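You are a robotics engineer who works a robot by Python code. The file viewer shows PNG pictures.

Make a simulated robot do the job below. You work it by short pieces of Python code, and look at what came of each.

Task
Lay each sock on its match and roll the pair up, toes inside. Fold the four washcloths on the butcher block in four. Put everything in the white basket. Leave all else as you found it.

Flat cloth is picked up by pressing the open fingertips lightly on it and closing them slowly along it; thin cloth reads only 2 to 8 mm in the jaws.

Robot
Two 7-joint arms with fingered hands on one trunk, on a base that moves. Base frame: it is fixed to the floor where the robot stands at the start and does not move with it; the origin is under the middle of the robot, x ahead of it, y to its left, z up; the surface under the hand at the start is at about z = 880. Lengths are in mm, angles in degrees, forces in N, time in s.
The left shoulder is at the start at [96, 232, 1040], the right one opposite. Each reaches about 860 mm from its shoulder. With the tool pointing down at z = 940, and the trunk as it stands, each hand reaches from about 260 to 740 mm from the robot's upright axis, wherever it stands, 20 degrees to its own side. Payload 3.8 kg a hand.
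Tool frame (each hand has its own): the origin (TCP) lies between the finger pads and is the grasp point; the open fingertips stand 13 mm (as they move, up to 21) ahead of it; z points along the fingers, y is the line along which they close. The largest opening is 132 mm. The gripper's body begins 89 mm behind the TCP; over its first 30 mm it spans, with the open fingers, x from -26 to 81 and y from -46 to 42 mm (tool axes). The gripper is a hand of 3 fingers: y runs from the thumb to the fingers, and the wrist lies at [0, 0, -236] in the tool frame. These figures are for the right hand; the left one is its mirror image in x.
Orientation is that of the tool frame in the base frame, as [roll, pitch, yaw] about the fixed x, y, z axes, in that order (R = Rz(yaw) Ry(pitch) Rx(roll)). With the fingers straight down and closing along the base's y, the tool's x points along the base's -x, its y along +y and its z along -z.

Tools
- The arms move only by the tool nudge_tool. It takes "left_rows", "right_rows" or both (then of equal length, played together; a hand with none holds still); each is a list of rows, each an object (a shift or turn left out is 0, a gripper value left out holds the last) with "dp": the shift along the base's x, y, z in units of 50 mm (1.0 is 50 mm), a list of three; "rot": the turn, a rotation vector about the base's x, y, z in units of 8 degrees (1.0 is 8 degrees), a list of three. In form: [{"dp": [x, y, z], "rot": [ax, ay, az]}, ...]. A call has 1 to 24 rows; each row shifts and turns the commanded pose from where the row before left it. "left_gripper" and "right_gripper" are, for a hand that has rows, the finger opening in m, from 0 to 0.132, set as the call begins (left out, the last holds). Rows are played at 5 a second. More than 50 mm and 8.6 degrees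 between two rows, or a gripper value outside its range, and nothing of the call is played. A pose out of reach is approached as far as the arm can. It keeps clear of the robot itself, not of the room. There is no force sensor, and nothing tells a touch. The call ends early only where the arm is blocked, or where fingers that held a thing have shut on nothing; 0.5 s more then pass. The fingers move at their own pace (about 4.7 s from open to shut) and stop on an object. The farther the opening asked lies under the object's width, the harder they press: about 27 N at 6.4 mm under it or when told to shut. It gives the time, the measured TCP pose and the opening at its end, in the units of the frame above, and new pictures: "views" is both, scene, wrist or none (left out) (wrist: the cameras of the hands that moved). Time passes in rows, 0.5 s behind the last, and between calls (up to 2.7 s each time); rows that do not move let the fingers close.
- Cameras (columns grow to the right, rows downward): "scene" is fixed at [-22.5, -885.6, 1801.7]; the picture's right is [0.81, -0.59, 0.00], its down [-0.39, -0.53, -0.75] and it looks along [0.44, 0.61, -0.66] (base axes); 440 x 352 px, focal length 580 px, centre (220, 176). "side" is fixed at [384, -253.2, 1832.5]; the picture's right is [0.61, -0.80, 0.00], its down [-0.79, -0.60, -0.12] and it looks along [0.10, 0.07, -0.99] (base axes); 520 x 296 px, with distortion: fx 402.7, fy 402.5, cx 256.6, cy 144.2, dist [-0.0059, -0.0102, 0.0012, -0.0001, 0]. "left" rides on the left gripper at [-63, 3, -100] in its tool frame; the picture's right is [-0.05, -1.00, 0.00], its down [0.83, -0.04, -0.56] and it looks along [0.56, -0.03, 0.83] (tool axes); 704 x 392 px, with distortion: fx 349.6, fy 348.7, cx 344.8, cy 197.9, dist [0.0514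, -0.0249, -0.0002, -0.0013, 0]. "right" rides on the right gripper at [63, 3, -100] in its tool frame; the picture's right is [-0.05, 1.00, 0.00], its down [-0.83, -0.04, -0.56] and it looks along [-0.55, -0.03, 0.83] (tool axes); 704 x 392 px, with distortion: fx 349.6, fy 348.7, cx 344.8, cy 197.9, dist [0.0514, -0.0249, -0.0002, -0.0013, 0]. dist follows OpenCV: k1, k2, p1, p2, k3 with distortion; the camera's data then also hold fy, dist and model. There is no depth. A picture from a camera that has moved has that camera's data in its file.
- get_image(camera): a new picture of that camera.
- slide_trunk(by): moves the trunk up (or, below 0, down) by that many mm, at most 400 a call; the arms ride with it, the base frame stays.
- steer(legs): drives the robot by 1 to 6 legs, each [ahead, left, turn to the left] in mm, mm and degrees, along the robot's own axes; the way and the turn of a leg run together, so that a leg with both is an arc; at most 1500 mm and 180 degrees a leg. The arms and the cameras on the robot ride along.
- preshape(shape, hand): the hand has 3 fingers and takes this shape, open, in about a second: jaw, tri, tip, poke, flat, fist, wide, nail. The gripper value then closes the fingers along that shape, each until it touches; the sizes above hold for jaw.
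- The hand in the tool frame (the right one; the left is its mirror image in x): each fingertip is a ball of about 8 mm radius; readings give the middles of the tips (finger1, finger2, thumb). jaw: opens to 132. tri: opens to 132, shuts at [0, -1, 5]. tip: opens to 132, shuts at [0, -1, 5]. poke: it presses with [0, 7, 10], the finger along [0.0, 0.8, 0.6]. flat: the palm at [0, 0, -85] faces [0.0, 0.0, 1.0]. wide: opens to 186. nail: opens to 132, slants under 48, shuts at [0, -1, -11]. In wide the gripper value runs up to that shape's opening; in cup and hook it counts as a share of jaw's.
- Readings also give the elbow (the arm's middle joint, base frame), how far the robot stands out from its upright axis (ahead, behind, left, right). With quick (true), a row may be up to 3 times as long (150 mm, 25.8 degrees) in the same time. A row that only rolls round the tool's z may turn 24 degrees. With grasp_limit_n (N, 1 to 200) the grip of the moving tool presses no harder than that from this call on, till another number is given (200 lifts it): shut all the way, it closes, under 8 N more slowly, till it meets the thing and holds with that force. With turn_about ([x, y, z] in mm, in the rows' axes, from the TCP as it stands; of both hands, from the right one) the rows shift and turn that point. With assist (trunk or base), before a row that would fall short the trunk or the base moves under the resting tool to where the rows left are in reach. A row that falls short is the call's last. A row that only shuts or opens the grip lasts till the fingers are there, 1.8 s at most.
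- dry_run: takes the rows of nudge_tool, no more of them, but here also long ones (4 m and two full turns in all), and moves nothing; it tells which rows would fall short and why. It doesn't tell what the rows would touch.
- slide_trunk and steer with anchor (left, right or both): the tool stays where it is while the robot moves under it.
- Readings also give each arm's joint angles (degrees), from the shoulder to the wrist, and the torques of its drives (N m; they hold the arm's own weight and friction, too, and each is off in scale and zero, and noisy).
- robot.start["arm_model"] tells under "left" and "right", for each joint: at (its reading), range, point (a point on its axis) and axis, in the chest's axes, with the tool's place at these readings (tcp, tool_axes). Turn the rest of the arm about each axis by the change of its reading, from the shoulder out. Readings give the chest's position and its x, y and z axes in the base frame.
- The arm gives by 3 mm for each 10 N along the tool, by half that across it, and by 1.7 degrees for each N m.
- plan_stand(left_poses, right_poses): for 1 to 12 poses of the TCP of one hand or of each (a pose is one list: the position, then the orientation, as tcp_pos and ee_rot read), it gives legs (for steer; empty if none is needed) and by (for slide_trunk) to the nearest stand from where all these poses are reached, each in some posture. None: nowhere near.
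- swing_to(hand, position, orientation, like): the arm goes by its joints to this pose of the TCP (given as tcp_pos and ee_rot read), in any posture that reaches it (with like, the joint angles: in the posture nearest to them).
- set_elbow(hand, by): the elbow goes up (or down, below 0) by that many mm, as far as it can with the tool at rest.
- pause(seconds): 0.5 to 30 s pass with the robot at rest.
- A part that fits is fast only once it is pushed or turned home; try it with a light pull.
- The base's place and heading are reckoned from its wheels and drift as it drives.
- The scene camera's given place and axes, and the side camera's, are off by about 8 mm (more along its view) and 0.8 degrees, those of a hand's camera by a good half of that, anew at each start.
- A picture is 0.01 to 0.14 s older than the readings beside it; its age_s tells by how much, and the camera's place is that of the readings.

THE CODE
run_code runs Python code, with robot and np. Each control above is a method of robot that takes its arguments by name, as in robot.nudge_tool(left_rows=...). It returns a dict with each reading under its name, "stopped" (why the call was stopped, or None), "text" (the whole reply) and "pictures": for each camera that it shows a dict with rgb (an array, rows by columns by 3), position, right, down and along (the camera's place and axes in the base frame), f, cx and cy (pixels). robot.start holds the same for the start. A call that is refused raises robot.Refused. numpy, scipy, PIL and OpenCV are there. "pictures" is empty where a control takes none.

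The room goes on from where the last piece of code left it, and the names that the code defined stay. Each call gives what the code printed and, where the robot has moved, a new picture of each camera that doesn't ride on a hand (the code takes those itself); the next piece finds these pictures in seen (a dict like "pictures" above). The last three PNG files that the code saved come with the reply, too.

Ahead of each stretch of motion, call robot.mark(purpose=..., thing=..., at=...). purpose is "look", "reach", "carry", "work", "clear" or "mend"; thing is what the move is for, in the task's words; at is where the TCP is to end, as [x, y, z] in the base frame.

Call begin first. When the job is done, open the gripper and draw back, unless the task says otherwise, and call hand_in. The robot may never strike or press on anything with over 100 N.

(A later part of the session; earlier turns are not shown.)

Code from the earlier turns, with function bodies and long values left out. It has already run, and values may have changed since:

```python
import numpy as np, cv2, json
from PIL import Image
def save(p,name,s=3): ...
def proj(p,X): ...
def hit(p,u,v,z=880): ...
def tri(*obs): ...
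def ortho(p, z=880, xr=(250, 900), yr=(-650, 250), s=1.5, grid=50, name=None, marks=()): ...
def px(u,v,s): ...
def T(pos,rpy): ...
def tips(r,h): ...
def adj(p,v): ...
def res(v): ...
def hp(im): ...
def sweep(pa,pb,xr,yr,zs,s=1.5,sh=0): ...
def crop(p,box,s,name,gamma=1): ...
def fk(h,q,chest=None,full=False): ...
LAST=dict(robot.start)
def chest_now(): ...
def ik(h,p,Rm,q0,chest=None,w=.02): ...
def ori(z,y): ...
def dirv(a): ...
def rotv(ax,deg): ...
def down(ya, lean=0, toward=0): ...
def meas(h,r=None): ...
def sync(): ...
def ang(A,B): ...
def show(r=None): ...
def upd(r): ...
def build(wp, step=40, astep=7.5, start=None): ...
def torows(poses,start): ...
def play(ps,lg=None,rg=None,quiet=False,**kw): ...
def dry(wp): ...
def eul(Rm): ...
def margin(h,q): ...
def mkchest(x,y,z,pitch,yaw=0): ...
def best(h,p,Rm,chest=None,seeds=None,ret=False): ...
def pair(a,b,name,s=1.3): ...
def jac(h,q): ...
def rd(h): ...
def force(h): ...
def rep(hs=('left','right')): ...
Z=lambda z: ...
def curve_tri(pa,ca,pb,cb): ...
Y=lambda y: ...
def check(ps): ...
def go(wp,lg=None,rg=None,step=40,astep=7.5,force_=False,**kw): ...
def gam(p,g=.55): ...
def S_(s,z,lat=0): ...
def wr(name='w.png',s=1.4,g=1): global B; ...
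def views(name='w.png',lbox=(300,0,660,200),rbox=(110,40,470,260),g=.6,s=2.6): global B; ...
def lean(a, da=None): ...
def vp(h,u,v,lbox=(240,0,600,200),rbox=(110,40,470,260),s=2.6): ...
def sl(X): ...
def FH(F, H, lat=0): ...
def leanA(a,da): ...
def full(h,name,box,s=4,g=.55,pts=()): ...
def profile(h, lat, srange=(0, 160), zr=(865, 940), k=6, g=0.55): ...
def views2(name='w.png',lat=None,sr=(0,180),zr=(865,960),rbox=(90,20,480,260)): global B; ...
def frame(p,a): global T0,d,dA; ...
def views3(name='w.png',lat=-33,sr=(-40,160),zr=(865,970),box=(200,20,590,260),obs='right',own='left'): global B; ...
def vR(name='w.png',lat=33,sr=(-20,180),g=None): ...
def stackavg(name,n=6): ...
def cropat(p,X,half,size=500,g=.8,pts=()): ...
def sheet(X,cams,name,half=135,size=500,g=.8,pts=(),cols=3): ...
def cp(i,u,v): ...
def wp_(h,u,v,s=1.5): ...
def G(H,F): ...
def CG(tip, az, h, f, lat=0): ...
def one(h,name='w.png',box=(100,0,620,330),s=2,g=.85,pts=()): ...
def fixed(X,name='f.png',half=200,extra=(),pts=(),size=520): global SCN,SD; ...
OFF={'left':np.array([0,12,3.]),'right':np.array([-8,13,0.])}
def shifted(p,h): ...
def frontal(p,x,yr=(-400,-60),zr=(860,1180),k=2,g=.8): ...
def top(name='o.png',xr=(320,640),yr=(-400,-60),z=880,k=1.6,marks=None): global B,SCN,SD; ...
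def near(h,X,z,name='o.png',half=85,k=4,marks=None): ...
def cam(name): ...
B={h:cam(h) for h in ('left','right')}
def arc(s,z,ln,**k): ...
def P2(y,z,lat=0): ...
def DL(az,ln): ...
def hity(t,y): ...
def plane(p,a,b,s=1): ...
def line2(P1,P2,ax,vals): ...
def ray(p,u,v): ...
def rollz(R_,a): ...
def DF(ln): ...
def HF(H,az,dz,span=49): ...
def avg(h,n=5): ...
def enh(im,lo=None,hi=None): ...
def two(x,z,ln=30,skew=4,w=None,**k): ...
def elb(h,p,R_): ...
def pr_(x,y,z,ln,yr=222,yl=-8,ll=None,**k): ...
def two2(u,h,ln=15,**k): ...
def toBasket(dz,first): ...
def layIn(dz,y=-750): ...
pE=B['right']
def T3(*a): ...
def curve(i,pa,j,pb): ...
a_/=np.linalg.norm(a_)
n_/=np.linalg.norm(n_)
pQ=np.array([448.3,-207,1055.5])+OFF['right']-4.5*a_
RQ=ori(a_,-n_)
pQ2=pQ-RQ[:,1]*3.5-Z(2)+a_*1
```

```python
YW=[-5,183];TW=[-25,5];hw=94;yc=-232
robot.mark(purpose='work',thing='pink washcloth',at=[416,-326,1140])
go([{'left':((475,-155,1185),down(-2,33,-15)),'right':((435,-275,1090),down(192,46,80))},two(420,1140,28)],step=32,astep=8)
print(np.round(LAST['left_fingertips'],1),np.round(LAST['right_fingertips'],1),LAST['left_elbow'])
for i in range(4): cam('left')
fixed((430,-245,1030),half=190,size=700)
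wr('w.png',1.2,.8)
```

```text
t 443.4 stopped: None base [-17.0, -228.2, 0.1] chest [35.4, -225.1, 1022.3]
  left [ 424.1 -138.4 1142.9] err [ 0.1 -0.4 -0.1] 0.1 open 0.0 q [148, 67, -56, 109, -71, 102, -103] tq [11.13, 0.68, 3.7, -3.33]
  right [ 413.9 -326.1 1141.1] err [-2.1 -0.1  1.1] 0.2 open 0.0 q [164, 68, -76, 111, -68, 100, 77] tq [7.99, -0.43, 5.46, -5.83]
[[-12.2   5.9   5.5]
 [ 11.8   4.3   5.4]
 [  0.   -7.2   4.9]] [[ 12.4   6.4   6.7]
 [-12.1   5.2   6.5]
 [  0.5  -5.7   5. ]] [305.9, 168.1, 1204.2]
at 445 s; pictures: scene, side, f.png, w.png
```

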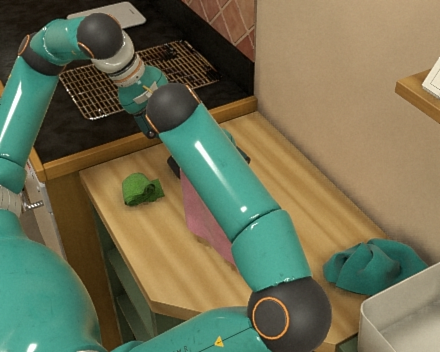

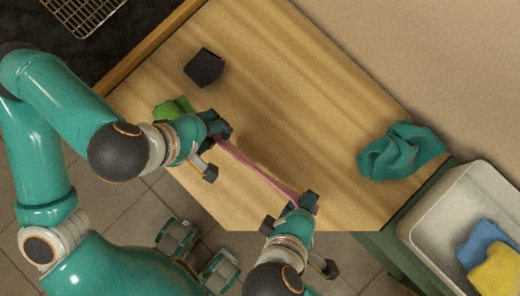

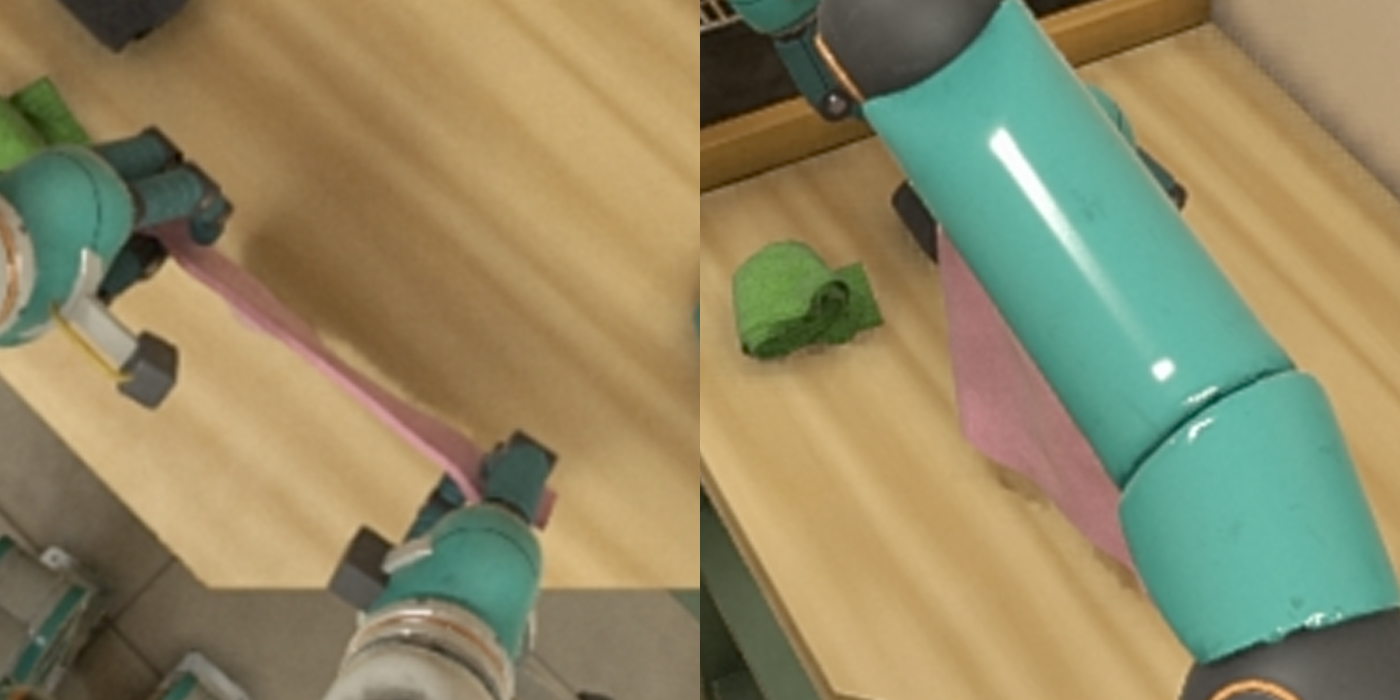

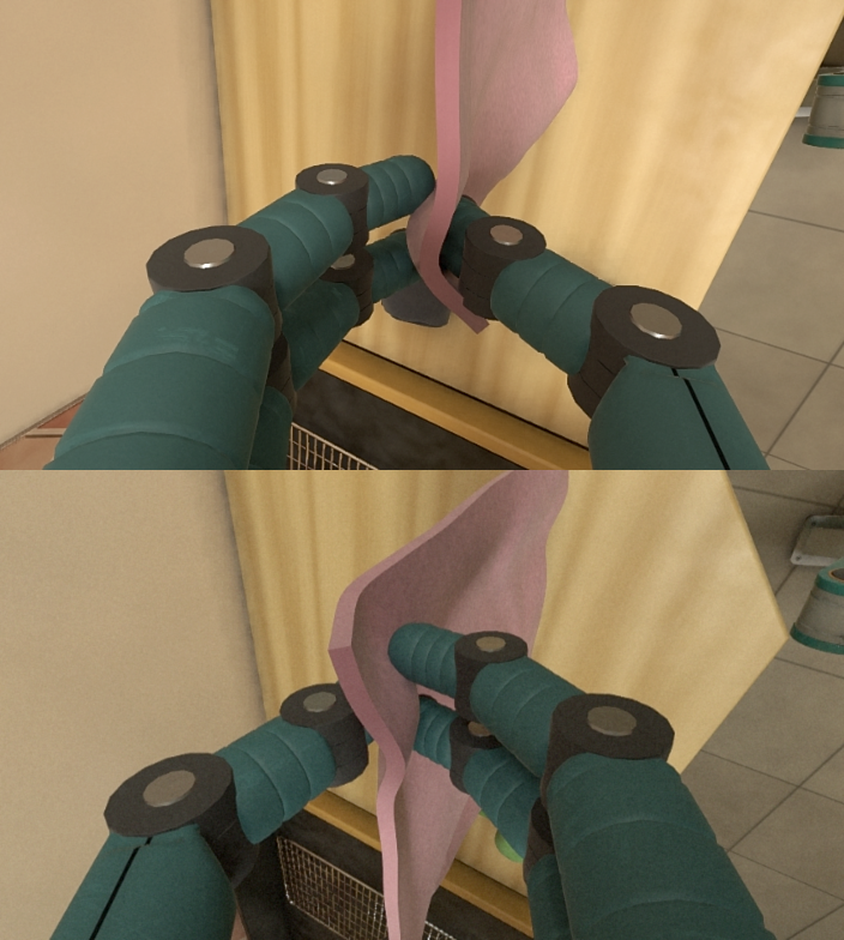

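```python
def hitx(t,x):
    a=hit(*t,800);b=hit(*t,1100);k=(x-a[0])/(b[0]-a[0]);return a+k*(b-a)
bl=hitx(cp(1,965,440),430);print(bl.round())
dz=float(np.clip(bl[2]-915,-15,15))
robot.mark(purpose='work',thing='pink washcloth',at=[531,-326,1005])
go([two(418,1106-dz,28,n=2),two(448,1080-dz,27,n=2),two(492,1044-dz,26,n=2),two(540,1004-dz,24,n=3)],step=32)
top('o.png',xr=(380,600),yr=(-400,-90),z=880,k=2.05)
fixed((480,-245,900),half=170,size=700)
```

```text
[ 430. -149.  876.]
t 447.6 stopped: None base [-17.0, -228.2, 0.1] chest [35.3, -225.3, 1023.3]
  left [ 545.3 -138.2 1021.7] err [ 1.3 -0.2 -0.3] 0.2 open 0.0 q [132, 64, -65, 101, -85, 90, -115] tq [13.55, 2.67, 5.08, -1.53]
  right [ 534.7 -326.8 1019.2] err [-1.3 -0.8  0.2] 0.1 open 0.0 q [144, 65, -80, 104, -84, 88, 69] tq [10.56, 1.74, 8.0, -3.72]
at 448 s; pictures: scene, side, o.png, f.png
```

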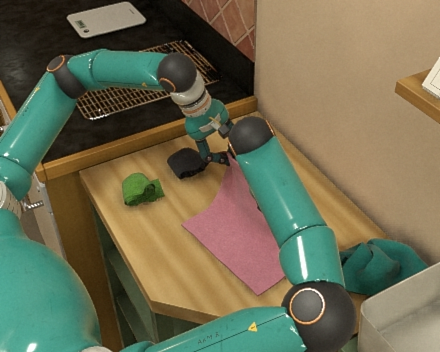

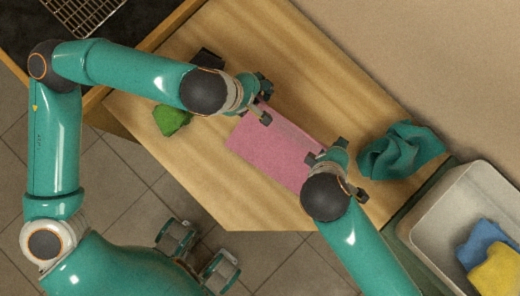

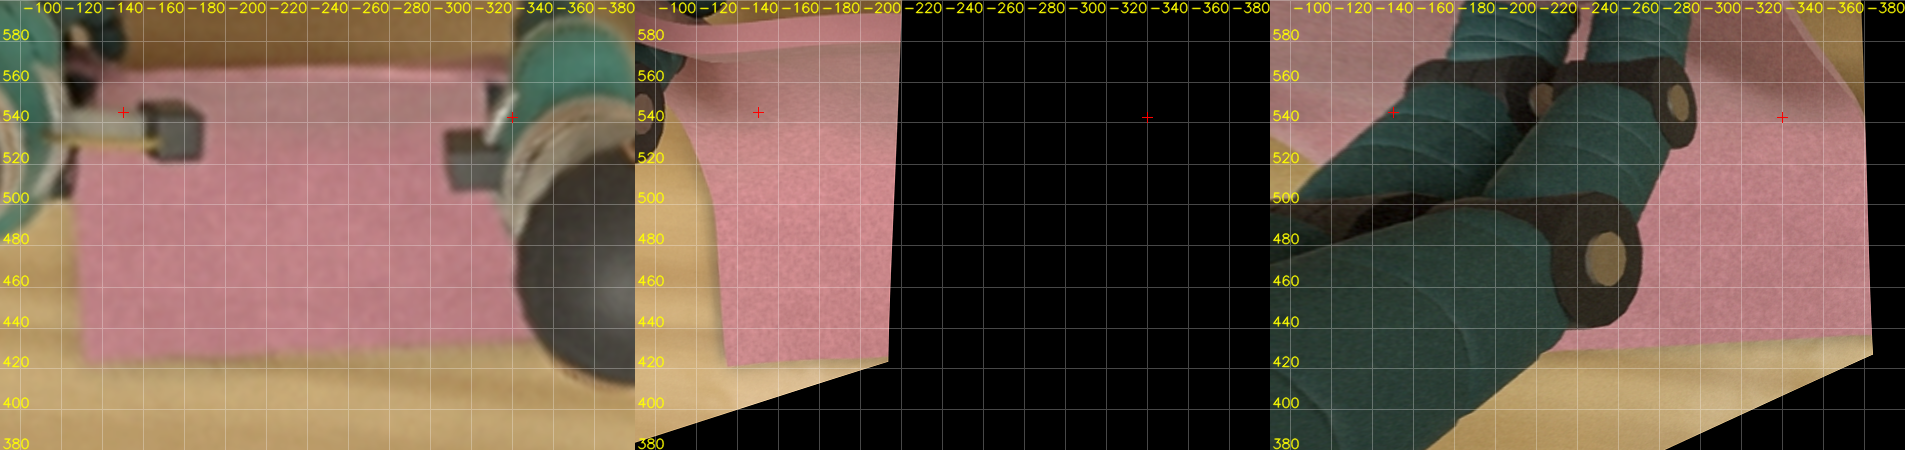

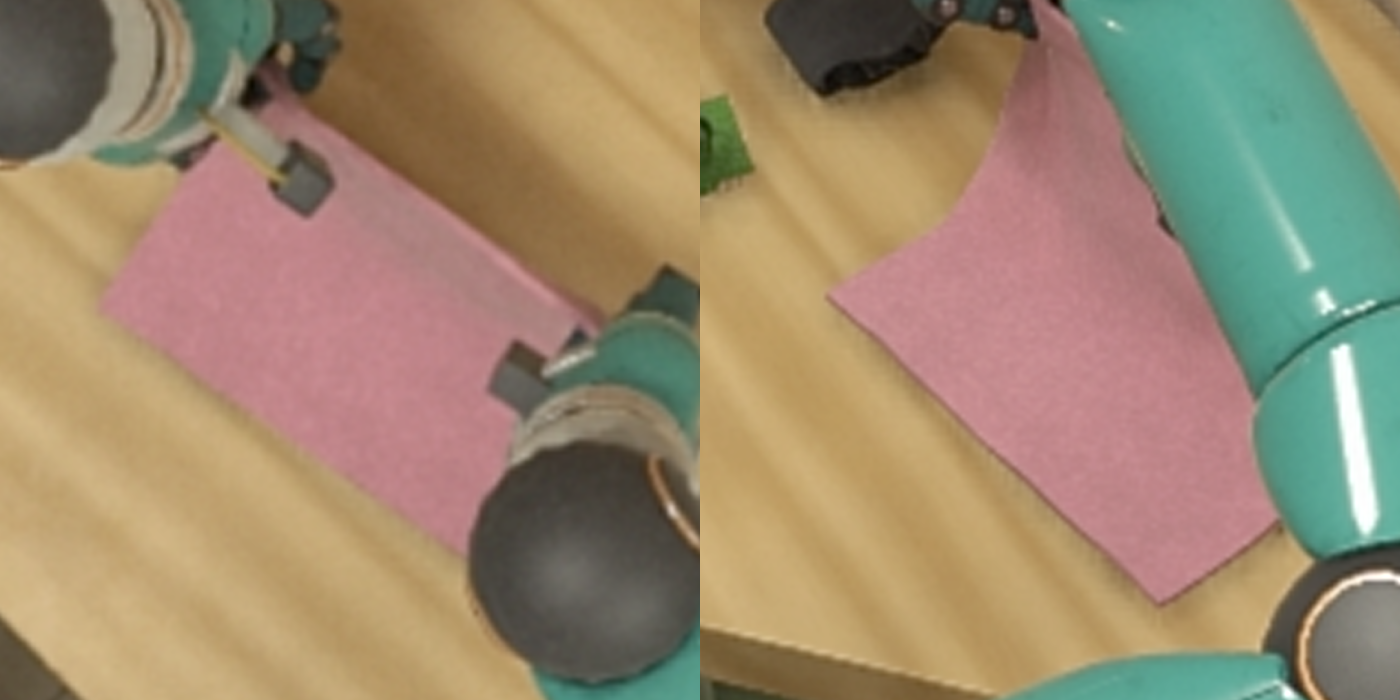

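```python
cL=(hit(*cp(0,101,314),880)+hit(*cp(1,827,295),880))/2;cR=hit(*cp(1,1160,602),880);print(cL.round(),cR.round(),np.linalg.norm(cL-cR))
e_=(cL-cR)/np.linalg.norm(cL-cR);u_=np.array([e_[1],-e_[0],0]);azE=np.degrees(np.arctan2(e_[1],e_[0]));print(azE,u_)
m_=(cL+cR)/2+u_*24
tL=m_+e_*95+OFF['left'];tR=m_-e_*95+OFF['right'];tL[2]=880;tR[2]=876
def two2(u,h,ln=25,**k):
    d=azE-90
    return dict({'left':(tL+u*u_+Z(h),down(YW[0]+d,ln,TW[0]+d)),'right':(tR+u*u_+Z(h),down(YW[1]+d,ln,TW[1]+d))},**k)
for h in ('left','right'): elb(h,*two2(0,24,26)[h])
robot.mark(purpose='work',thing='pink washcloth',at=list(tR+Z(24)))
go([two2(88,112,24,n=2),two2(55,88,24,n=2),two2(22,56,25,n=2),two2(0,34,26,n=2),two2(0,24,26,n=1)],step=32)
print(LAST['left_elbow'])
fixed((480,-255,900),half=170,size=700)
wr('w.png',1.3,.8)
```

```text
[ 423. -134.  880.] [ 438. -381.  880.] 246.91991610108082
93.41655192689238 [0.99822265 0.05959475 0.        ]
left [ 449. -149.  904.] q [128.  68. -74. 132. -97.  80. -86.] minmargin 12.0 err 0.0 elbow [ 337.  188. 1119.]
right [ 452. -338.  900.] q [130.  71. -78. 134. -98.  82.  87.] minmargin 10.0 err 0.0 elbow [ 325. -651. 1127.]
t 450.2 stopped: None base [-17.0, -228.2, 0.1] chest [35.5, -225.3, 1022.5]
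  left [ 449.  -149.5  904.2] err [ 0.3 -0.4  0.2] 0.3 open 0.0 q [124, 67, -69, 132, -97, 83, -87] tq [11.65, 3.59, 4.51, -1.76]
  right [ 449.7 -338.   901. ] err [-2.3 -0.3  1. ] 0.3 open 0.0 q [135, 72, -84, 134, -97, 79, 88] tq [8.83, 1.18, 7.19, -2.65]
[343.1, 187.0, 1102.1]
at 450 s; pictures: scene, side, f.png, w.png
```

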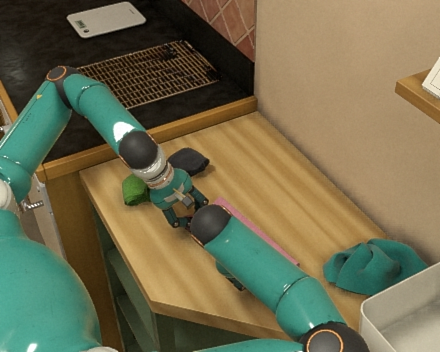

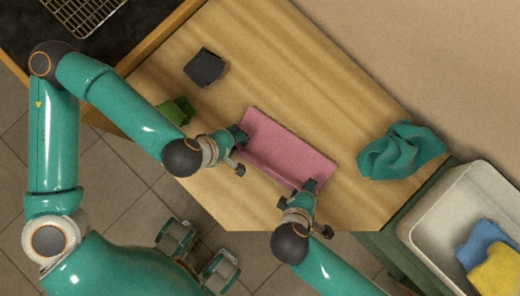

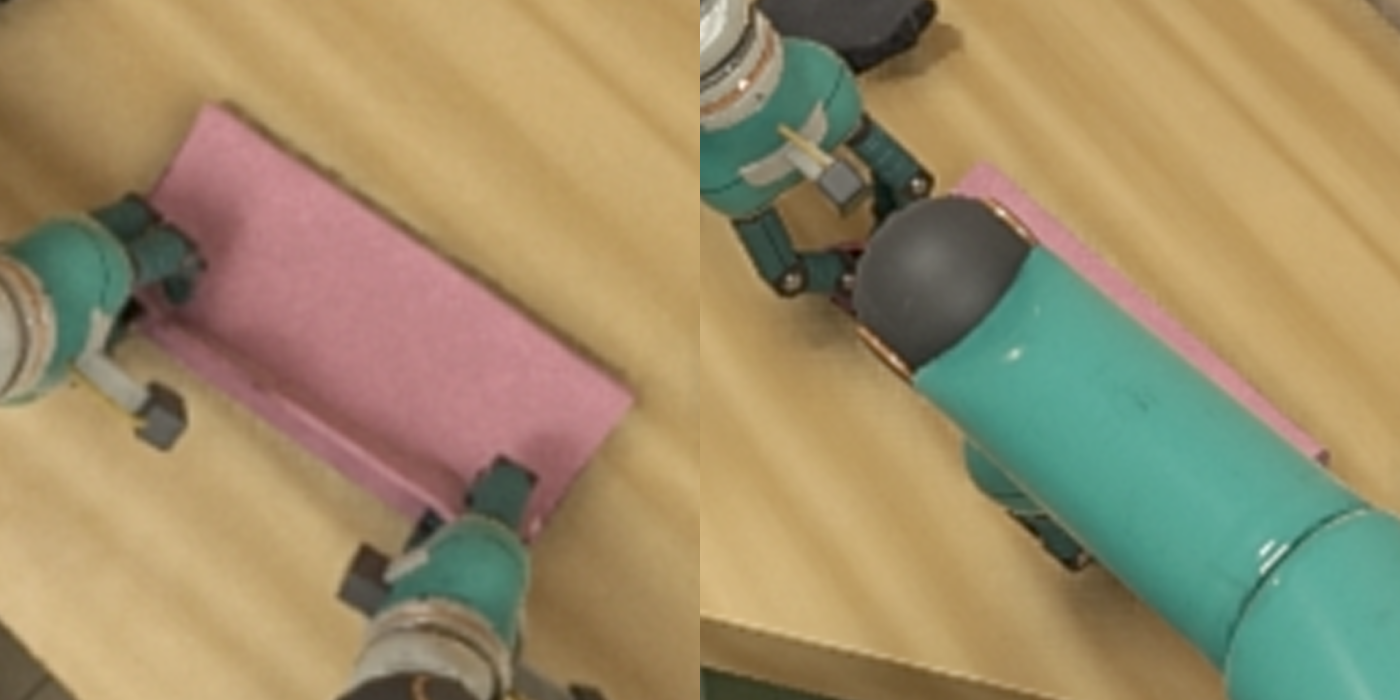

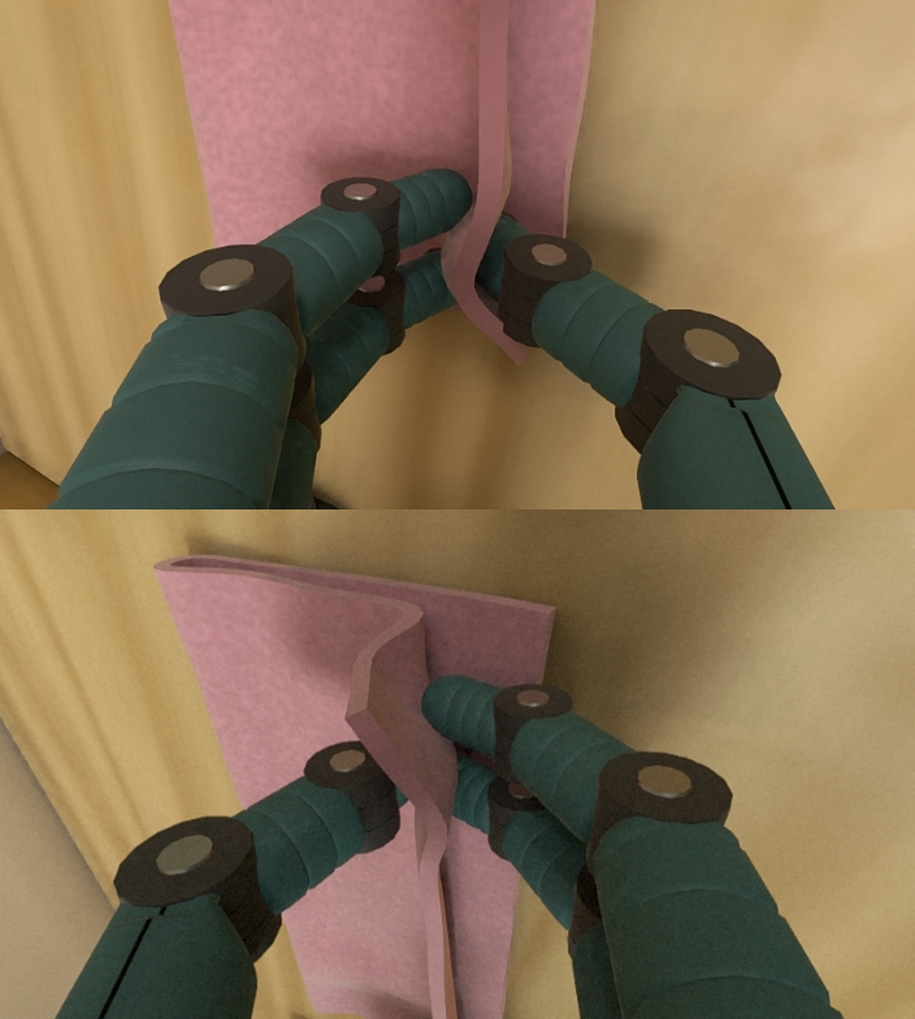

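```python
robot.mark(purpose='clear',thing='pink washcloth',at=list(tR-u_*25+Z(80)))
go([two2(0,24,26,n=3),two2(0,31,26,n=3),two2(-18,42,22,n=2),two2(-24,80,16,n=2)],lg=28,rg=36,grasp_limit_n=200,quiet=True)
mid=(cL+cR)/2+u_*59+OFF['right']
robot.mark(purpose='reach',thing='pink washcloth',at=[mid[0],mid[1],985])
go([{'left':((415,-100,1010),down(0,18,-20)),'right':((450,-300,985),down(228,8,5))},{'left':((410,-60,1050),down(5,22,-20)),'right':((mid[0]+4,mid[1],985),down(azE+180))}],astep=8.3)
top('o.png',xr=(380,600),yr=(-410,-100),z=884,k=2.05)
fixed((480,-255,900),half=170,size=700)
```

```text
t 456.3 stopped: None base [-17.0, -228.2, 0.1] chest [35.2, -225.2, 1023.5]
  left [ 410.9  -60.4 1050.3] err [ 0.9 -0.4  0.3] 0.3 open 27.5 q [136, 83, -57, 124, -69, 97, -97] tq [9.99, -0.22, 3.91, -3.0]
  right [ 483.9 -241.9  985.5] err [-1.4 -1.1  0.5] 0.2 open 37.1 q [137, 45, -72, 86, -70, 102, -19] tq [12.59, 2.66, 8.72, -1.79]
at 456 s; pictures: scene, side, o.png, f.png
```

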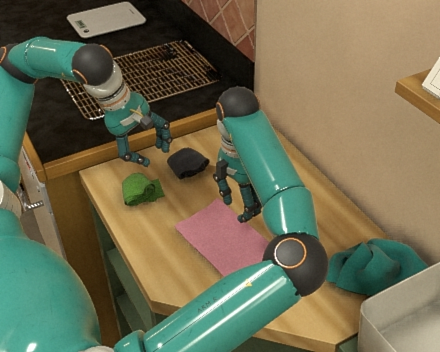

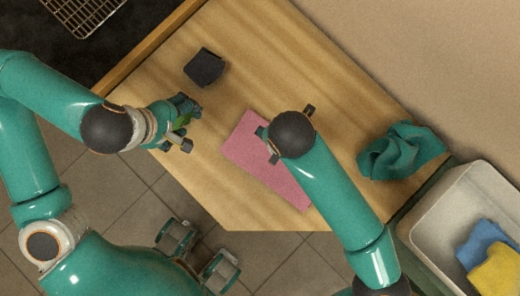

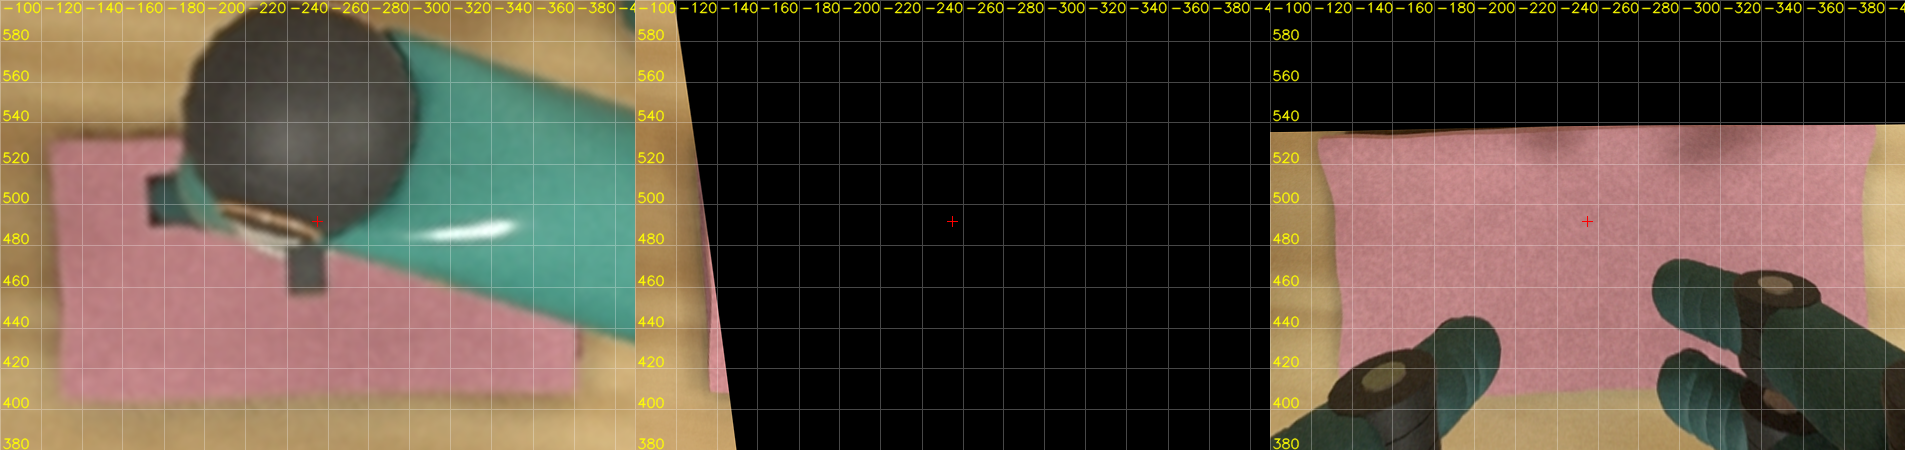

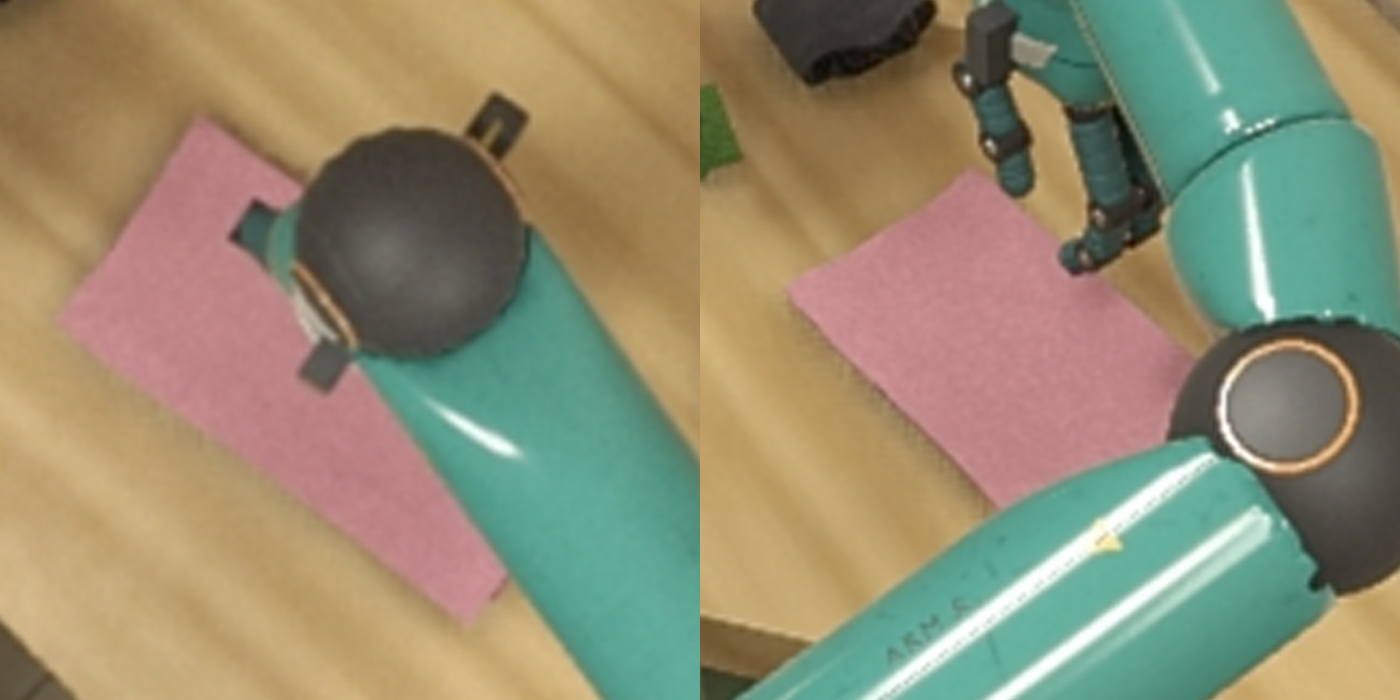

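```python
M=np.array([464,-248.,0])
(pg,Rg),op=CG(M,272,(-26,887.5),(26,887.5));print(pg,op)
robot.mark(purpose='reach',thing='pink washcloth',at=list(pg))
go([{'right':(pg+Z(20),Rg),'n':2},{'right':(pg,Rg),'n':2}],quiet=True);print(tips(LAST,'right').round(1))
go([{'right':(pg,Rg),'n':8}],rg=0,grasp_limit_n=25)
print(np.round(LAST['right_fingertips'],1))
one('right','w.png',(0,0,704,392),1.3,.9)
```

```text
[ 464.0348995  -248.99939083  892.        ] 35.99999999999998
[[ 476.  -275.5  889.6]
 [ 450.9 -275.2  889.6]
 [ 461.8 -222.6  890.3]]
t 461.0 stopped: None base [-17.0, -228.2, 0.1] chest [34.9, -225.3, 1023.8]
  left [ 410.7  -60.5 1050.3] err [ 0.7 -0.5  0.3] 0.3 open 27.5 q [136, 83, -57, 124, -69, 97, -97] tq [9.67, 0.39, 3.93, -2.95]
  right [ 463.  -249.7  895. ] err [-1.  -0.7  3. ] 0.2 open 5.4 q [130, 48, -76, 100, -76, 92, -11] tq [10.71, 1.62, 6.73, -1.09]
[[ 12.    8.3   4.4]
 [-12.3  10.1   5.1]
 [  0.6 -10.4   3.9]]
at 461 s; pictures: scene, side, w.png
```

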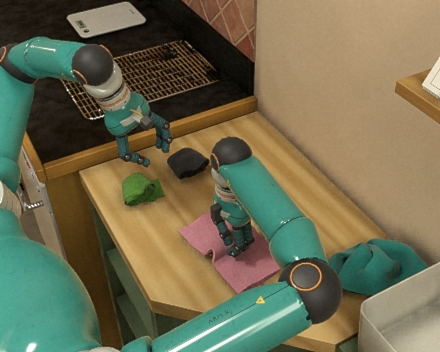

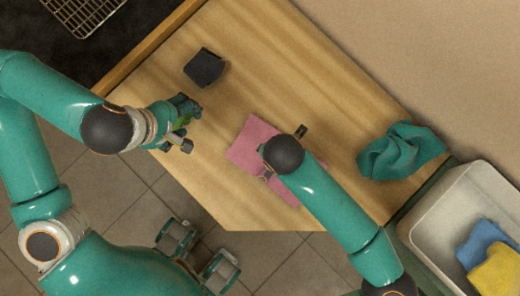

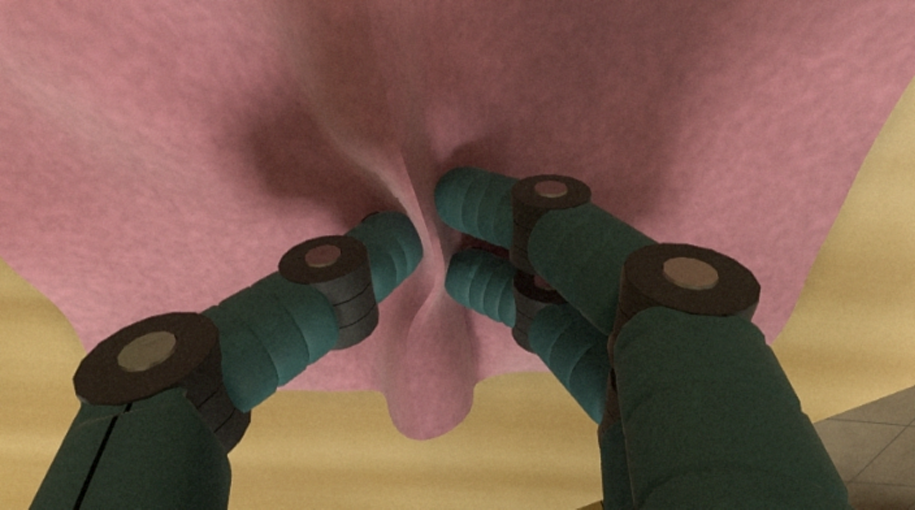

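```python
robot.mark(purpose='work',thing='pink washcloth',at=[474,-420,908])
go([{'right':(pg+Z(32),Rg),'n':2},{'right':((467,-262,985),down(271)),'n':2},{'right':((470,-285,1016),down(270)),'n':2},{'right':((472,-308,1000),DL(-90,-3)),'n':2},{'right':((473,-338,956),DL(-90,-14)),'n':2},{'right':((474,-378,925),DL(-90,-26)),'n':2},{'right':((474,-420,908),DL(-90,-34)),'n':2}],step=32)
print(np.round(LAST['right_fingertips'],1))
fixed((480,-375,890),half=120,size=700)
```

```text
t 465.0 stopped: None base [-17.0, -228.2, 0.1] chest [35.1, -225.1, 1024.0]
  left [ 410.9  -60.1 1050. ] err [ 0.9 -0.1  0. ] 0.3 open 27.5 q [136, 83, -57, 124, -69, 97, -97] tq [10.15, -0.02, 3.74, -3.13]
  right [ 472.8 -421.2  908.3] err [-1.2 -1.2  0.3] 0.1 open 5.1 q [107, 92, -66, 109, -53, 70, -50] tq [8.6, 3.21, 8.46, -1.71]
[[ 11.9   7.8   4.4]
 [-12.1   8.    5. ]
 [  0.6 -10.4   3.9]]
at 465 s; pictures: scene, side, f.png
```

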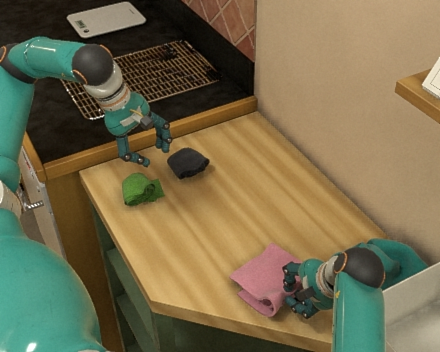

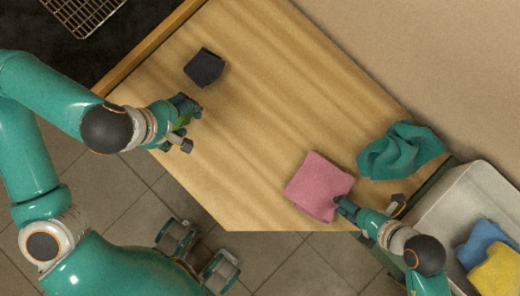

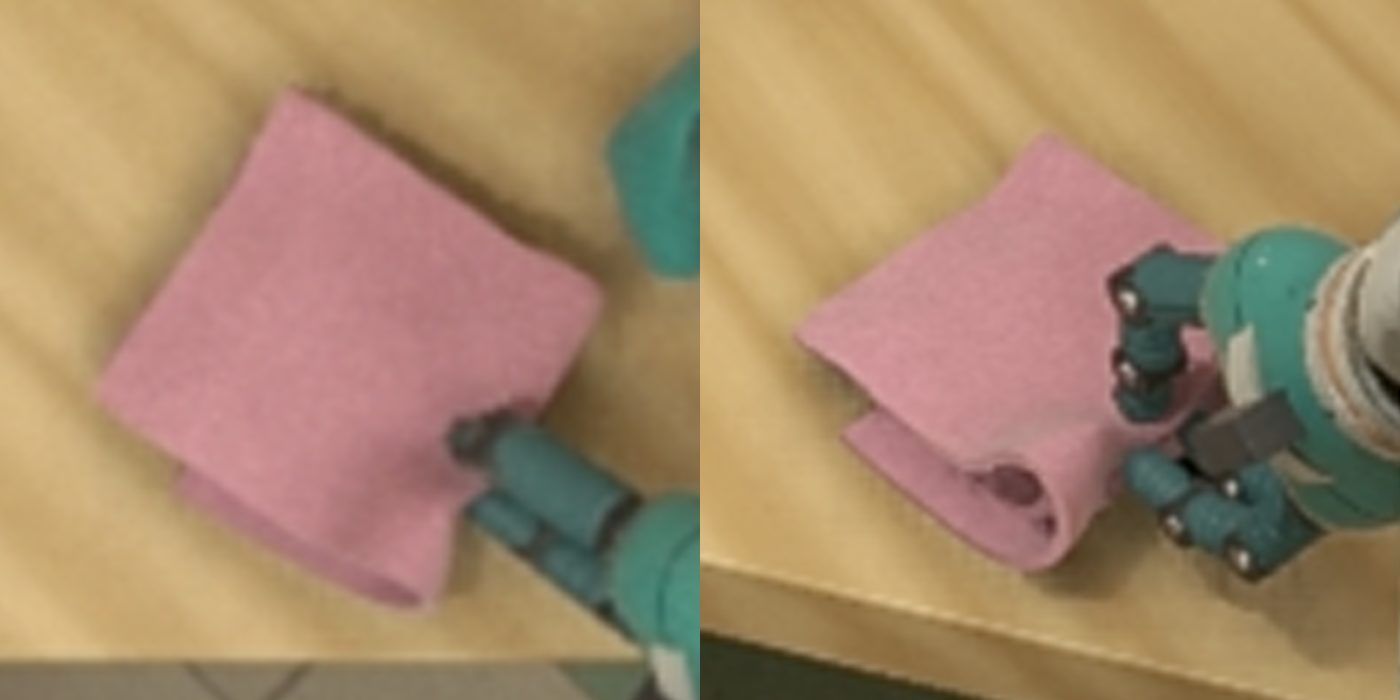

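```python
SD=stackavg('side',16)
im=cv2.resize(gam(SD,.8)['rgb'][200:296,440:520],None,fx=10,fy=10,interpolation=cv2.INTER_CUBIC)
Image.fromarray(im).save('a.png')
B['right']=pE;full('right','w.png',(280,0,470,230),4.5,.6)
```

```text
at 465 s; pictures: a.png, w.png
```

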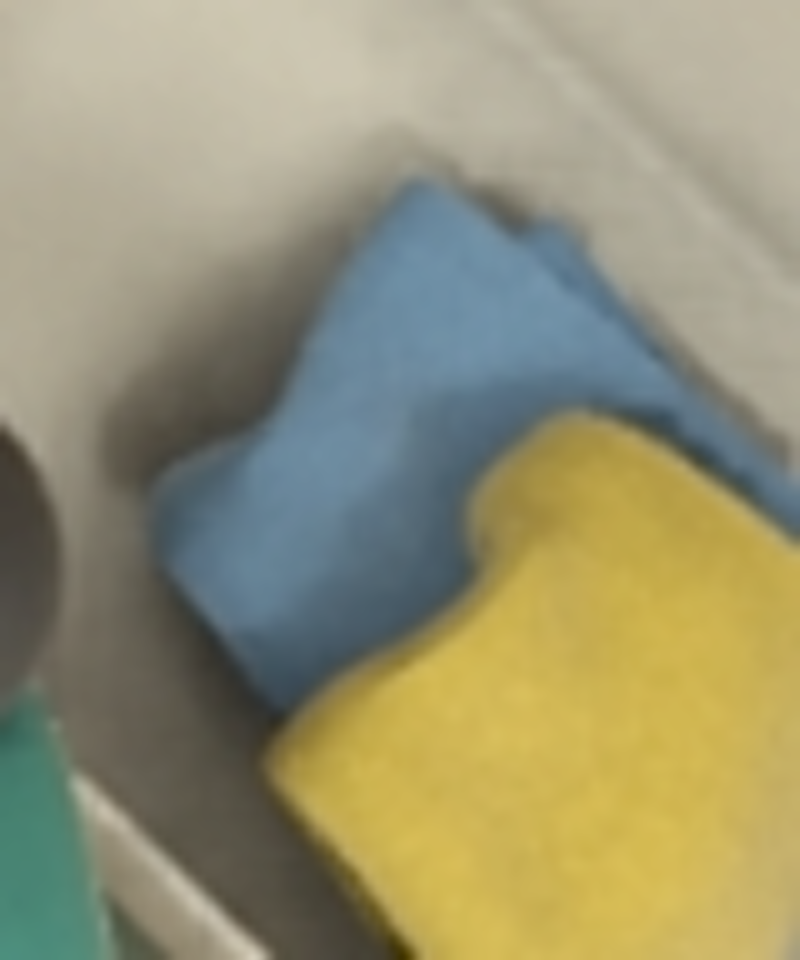

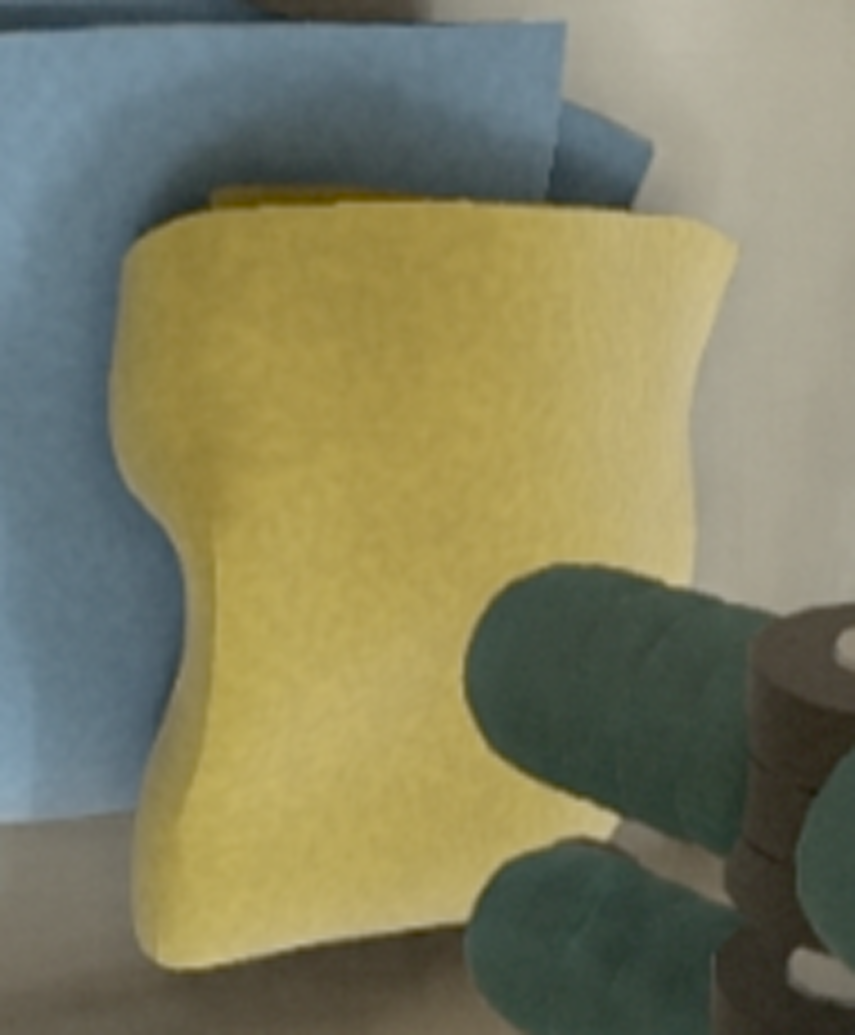

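```python
SDr=dict(SD,position=SD['position']+OFF['right'])
def s_(u,v): return (SDr,440+u/10-.45,200+v/10-.45)
def r_(u,v): return (pE,280+u/4.5-.39,v/4.5-.39)
for nm,a,b in [('y near spine',s_(270,768),r_(150,960)),('y far spine',s_(575,412),r_(135,245)),('blue far spine',s_(425,178),(pE,387/1.8,15/1.8)),('blue inner',s_(550,217),(pE,467/1.8,0))]:
    X,e=tri(a,b);print(nm,X.round(),np.round(e,1))
```

```text
y near spine [ 507. -735.  927.] [3.7 3.7]
y far spine [ 617. -752.  916.] [5.1 5.1]
blue far spine [ 644. -702.  906.] [4.2 4.2]
blue inner [ 649. -722.  923.] [3.2 3.2]
at 465 s; pictures: none, as the robot has not moved
```

```python
robot.mark(purpose='clear',thing='pink washcloth',at=[476,-445,965])
go([{'right':((474,-418,899),DL(-90,-36)),'n':3},{'right':((474,-418,905),None),'n':4},{'right':((475,-440,915),DL(-90,-30)),'n':2},{'right':((480,-450,975),DL(-92,-18)),'n':2}],rg=34,grasp_limit_n=200,quiet=True)
robot.mark(purpose='mend',thing='yellow washcloth',at=[560,-740,1010])
go([{'right':((505,-500,1045),down(245,12,10))},{'right':((540,-600,1055),down(195,28,-20))},{'right':((555,-690,1045),down(130,26,-60))},{'right':((548,-725,1030),down(86,22,-90)),'n':2}],astep=14,quick=True)
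pS1=avg('right');full('right','w.png',(0,0,704,392),1.8,.7)
fixed((480,-375,890),half=120,size=600)
```

```text
t 471.3 stopped: None base [-17.0, -228.2, 0.1] chest [35.4, -225.1, 1023.1]
  left [ 411.1  -60.1 1049.8] err [ 1.1 -0.1 -0.2] 0.3 open 27.5 q [136, 83, -57, 124, -69, 98, -97] tq [10.11, 0.08, 4.07, -3.18]
  right [ 546.6 -725.8 1030. ] err [-1.4 -0.8  0. ] 0.3 open 35.4 q [138, 83, -86, 69, -98, 113, 103] tq [10.22, -0.06, 7.91, -0.81]
at 471 s; pictures: scene, side, w.png, f.png
```

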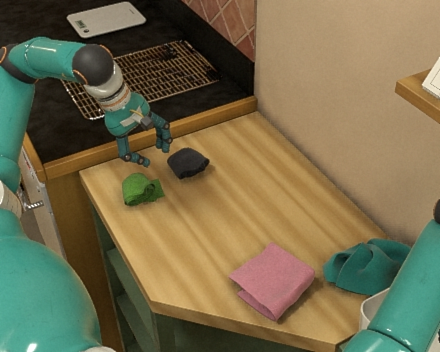

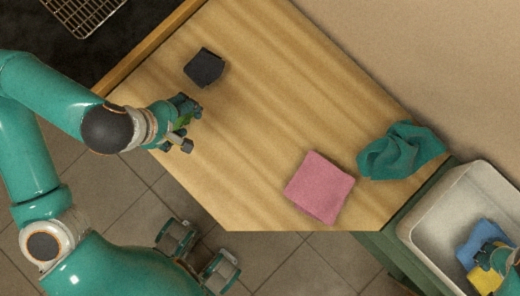

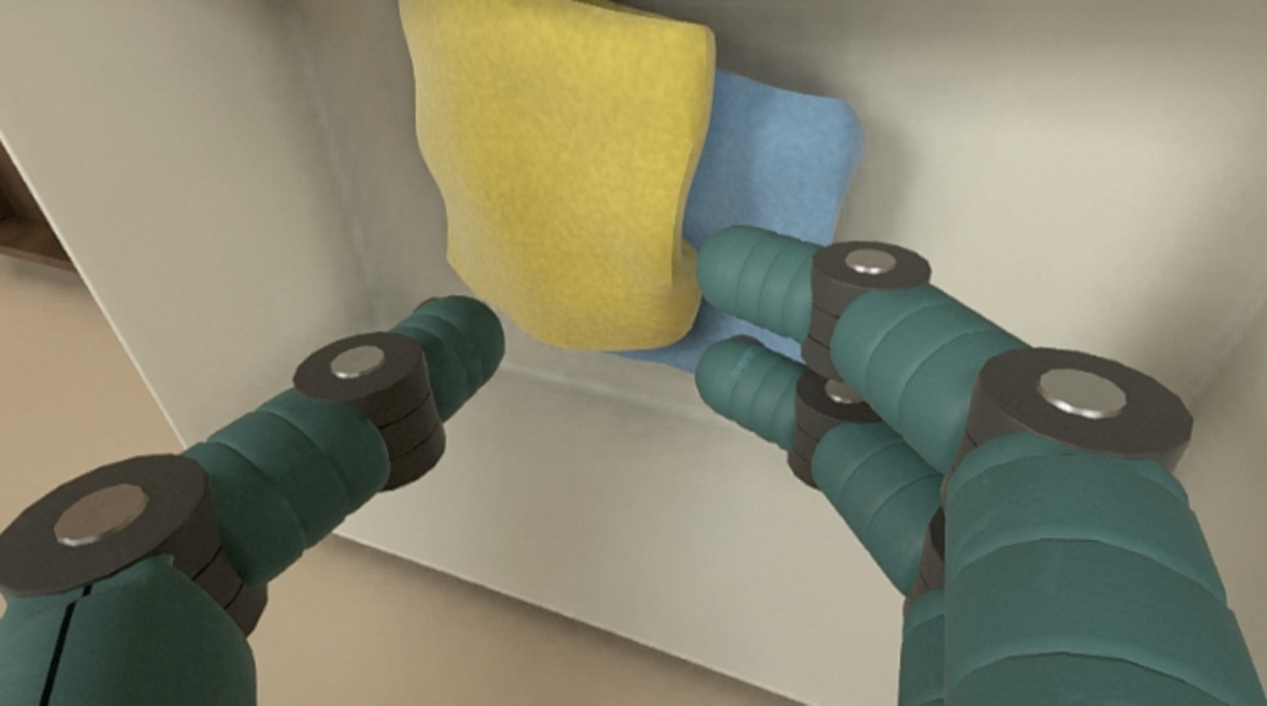

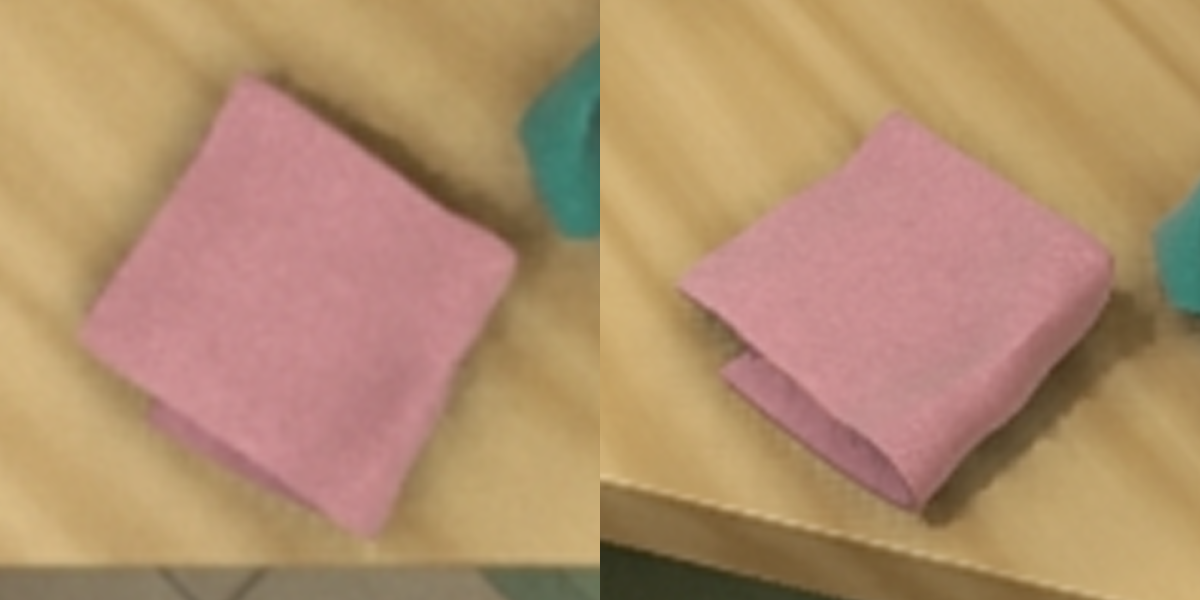

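```python
def hmap(pa,pb,xr,yr,zs,win=15,s=2,dy=(0,)):
    best_=None
    def hp(q,z,sh=0):
        q=dict(q,position=np.asarray(q['position'])+np.array([0,sh,0]))
        g=ortho(q,z,xr,yr,s,grid=0).astype(np.float32).sum(2);g=np.log(g+30)
        return cv2.GaussianBlur(g,(0,0),1.0)-cv2.GaussianBlur(g,(0,0),4)
    out=[]
    for sh in dy:
        S=[]
        for z in zs:
            a=hp(pa,z);b=hp(pb,z,sh);a=np.clip(a,-.02,.02);b=np.clip(b,-.02,.02);k=win*s
            f=lambda x:cv2.GaussianBlur(x,(0,0),k/3.5)
            S.append(f(a*b)/np.sqrt(f(a*a)*f(b*b)+1e-12))
        S=np.array(S);out.append((S.max(0).mean(),sh,S))
    print([(round(o[0],3),o[1]) for o in out]);_,sh,S=max(out,key=lambda o:o[0])
    return np.array(zs)[S.argmax(0)],S.max(0)
zs=np.arange(885,945,.5);xr=(500,650);yr=(-880,-690)
H,Q=hmap(pE,pS1,xr,yr,zs,dy=np.arange(-6,6.1,1))
print('      '+' '.join('%4d'%y for y in range(-700,-880,-10)))
for x in range(640,500,-10):
    print(x,' ',' '.join(('%4d'%H[(xr[1]-x)*2,(yr[1]-y)*2] if Q[(xr[1]-x)*2,(yr[1]-y)*2]>.45 else '   .') for y in range(-700,-880,-10)))
```

```text
[(np.float32(0.289), np.float64(-6.0)), (np.float32(0.289), np.float64(-5.0)), (np.float32(0.298), np.float64(-4.0)), (np.float32(0.31), np.float64(-3.0)), (np.float32(0.316), np.float64(-2.0)), (np.float32(0.325), np.float64(-1.0)), (np.float32(0.341), np.float64(0.0)), (np.float32(0.414), np.float64(1.0)), (np.float32(0.365), np.float64(2.0)), (np.float32(0.323), np.float64(3.0)), (np.float32(0.308), np.float64(4.0)), (np.float32(0.302), np.float64(5.0)), (np.float32(0.308), np.float64(6.0))]
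      -700 -710 -720 -730 -740 -750 -760 -770 -780 -790 -800 -810 -820 -830 -840 -850 -860 -870
640      .    .    .    .    .    .  930  930    .    .  926  926  926  925    .    .    .    .
630      .    .    .    .    .  916  903  924    .    .    .    .    .    .    .    .    .    .
620      .    .    .    .  901    .    .    .    .    .    .    .    .    .    .    .    .    .
610      .    .    .    .    .  911    .    .  933    .  934    .    .    .    .    .    .    .
600      .    .    .    .    .    .    .  934  936  937  936  934    .    .    .    .    .    .
590      .    .    .    .    .    .  934  935  937  938  938  936  931    .    .    .  900  899
580      .    .    .    .    .  939  936  936  937  938  938  936    .    .    .    .  899  897
570    912  911    .    .  908  940  938  936  936  937    .    .    .    .  921  912  906  895
560    912  912  911  911  927  940  939  937  936    .    .    .    .    .    .  912  908    .
550      .    .  913  912    .  939  937  936    .    .    .    .    .    .    .  915  909    .
540      .  885  913    .  938  938  936  934  932    .    .    .    .    .    .    .    .  897
530      .    .  904  923  937  937  936  934  932  931    .    .    .    .    .    .    .    .
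520      .  941    .  923  936  937  936  935  934  932    .    .    .    .    .    .    .    .
510    916  918  918  925  929  929    .  934  934    .    .    .    .    .    .    .    .    .
at 471 s; pictures: none, as the robot has not moved
```

```python
(pg,Rg),op=CG((566,-745),84,(-40,922),(12,922));print(pg,op)
elb('right',pg,Rg)
robot.mark(purpose='mend',thing='yellow washcloth',at=list(pg))
go([{'right':((563,-750,985),down(84,8,-96))},{'right':(pg+Z(26),Rg)},{'right':(pg,Rg),'n':2}],quiet=True)
print(tips(LAST,'right').round(1))
one('right','a.png',(0,0,704,392),1.3,.7)
```

```text
[ 564.64112998 -757.92878464  926.5       ] 35.99999999999999
right [ 565. -758.  926.] q [ 133.   84. -101.   52.  -72.   95.   91.] minmargin 20.0 err 0.0 elbow [ 273. -702. 1127.]
[[ 554.  -732.6  922.2]
 [ 578.5 -734.1  922. ]
 [ 560.9 -783.8  922.7]]
at 473 s; pictures: scene, side, a.png
```

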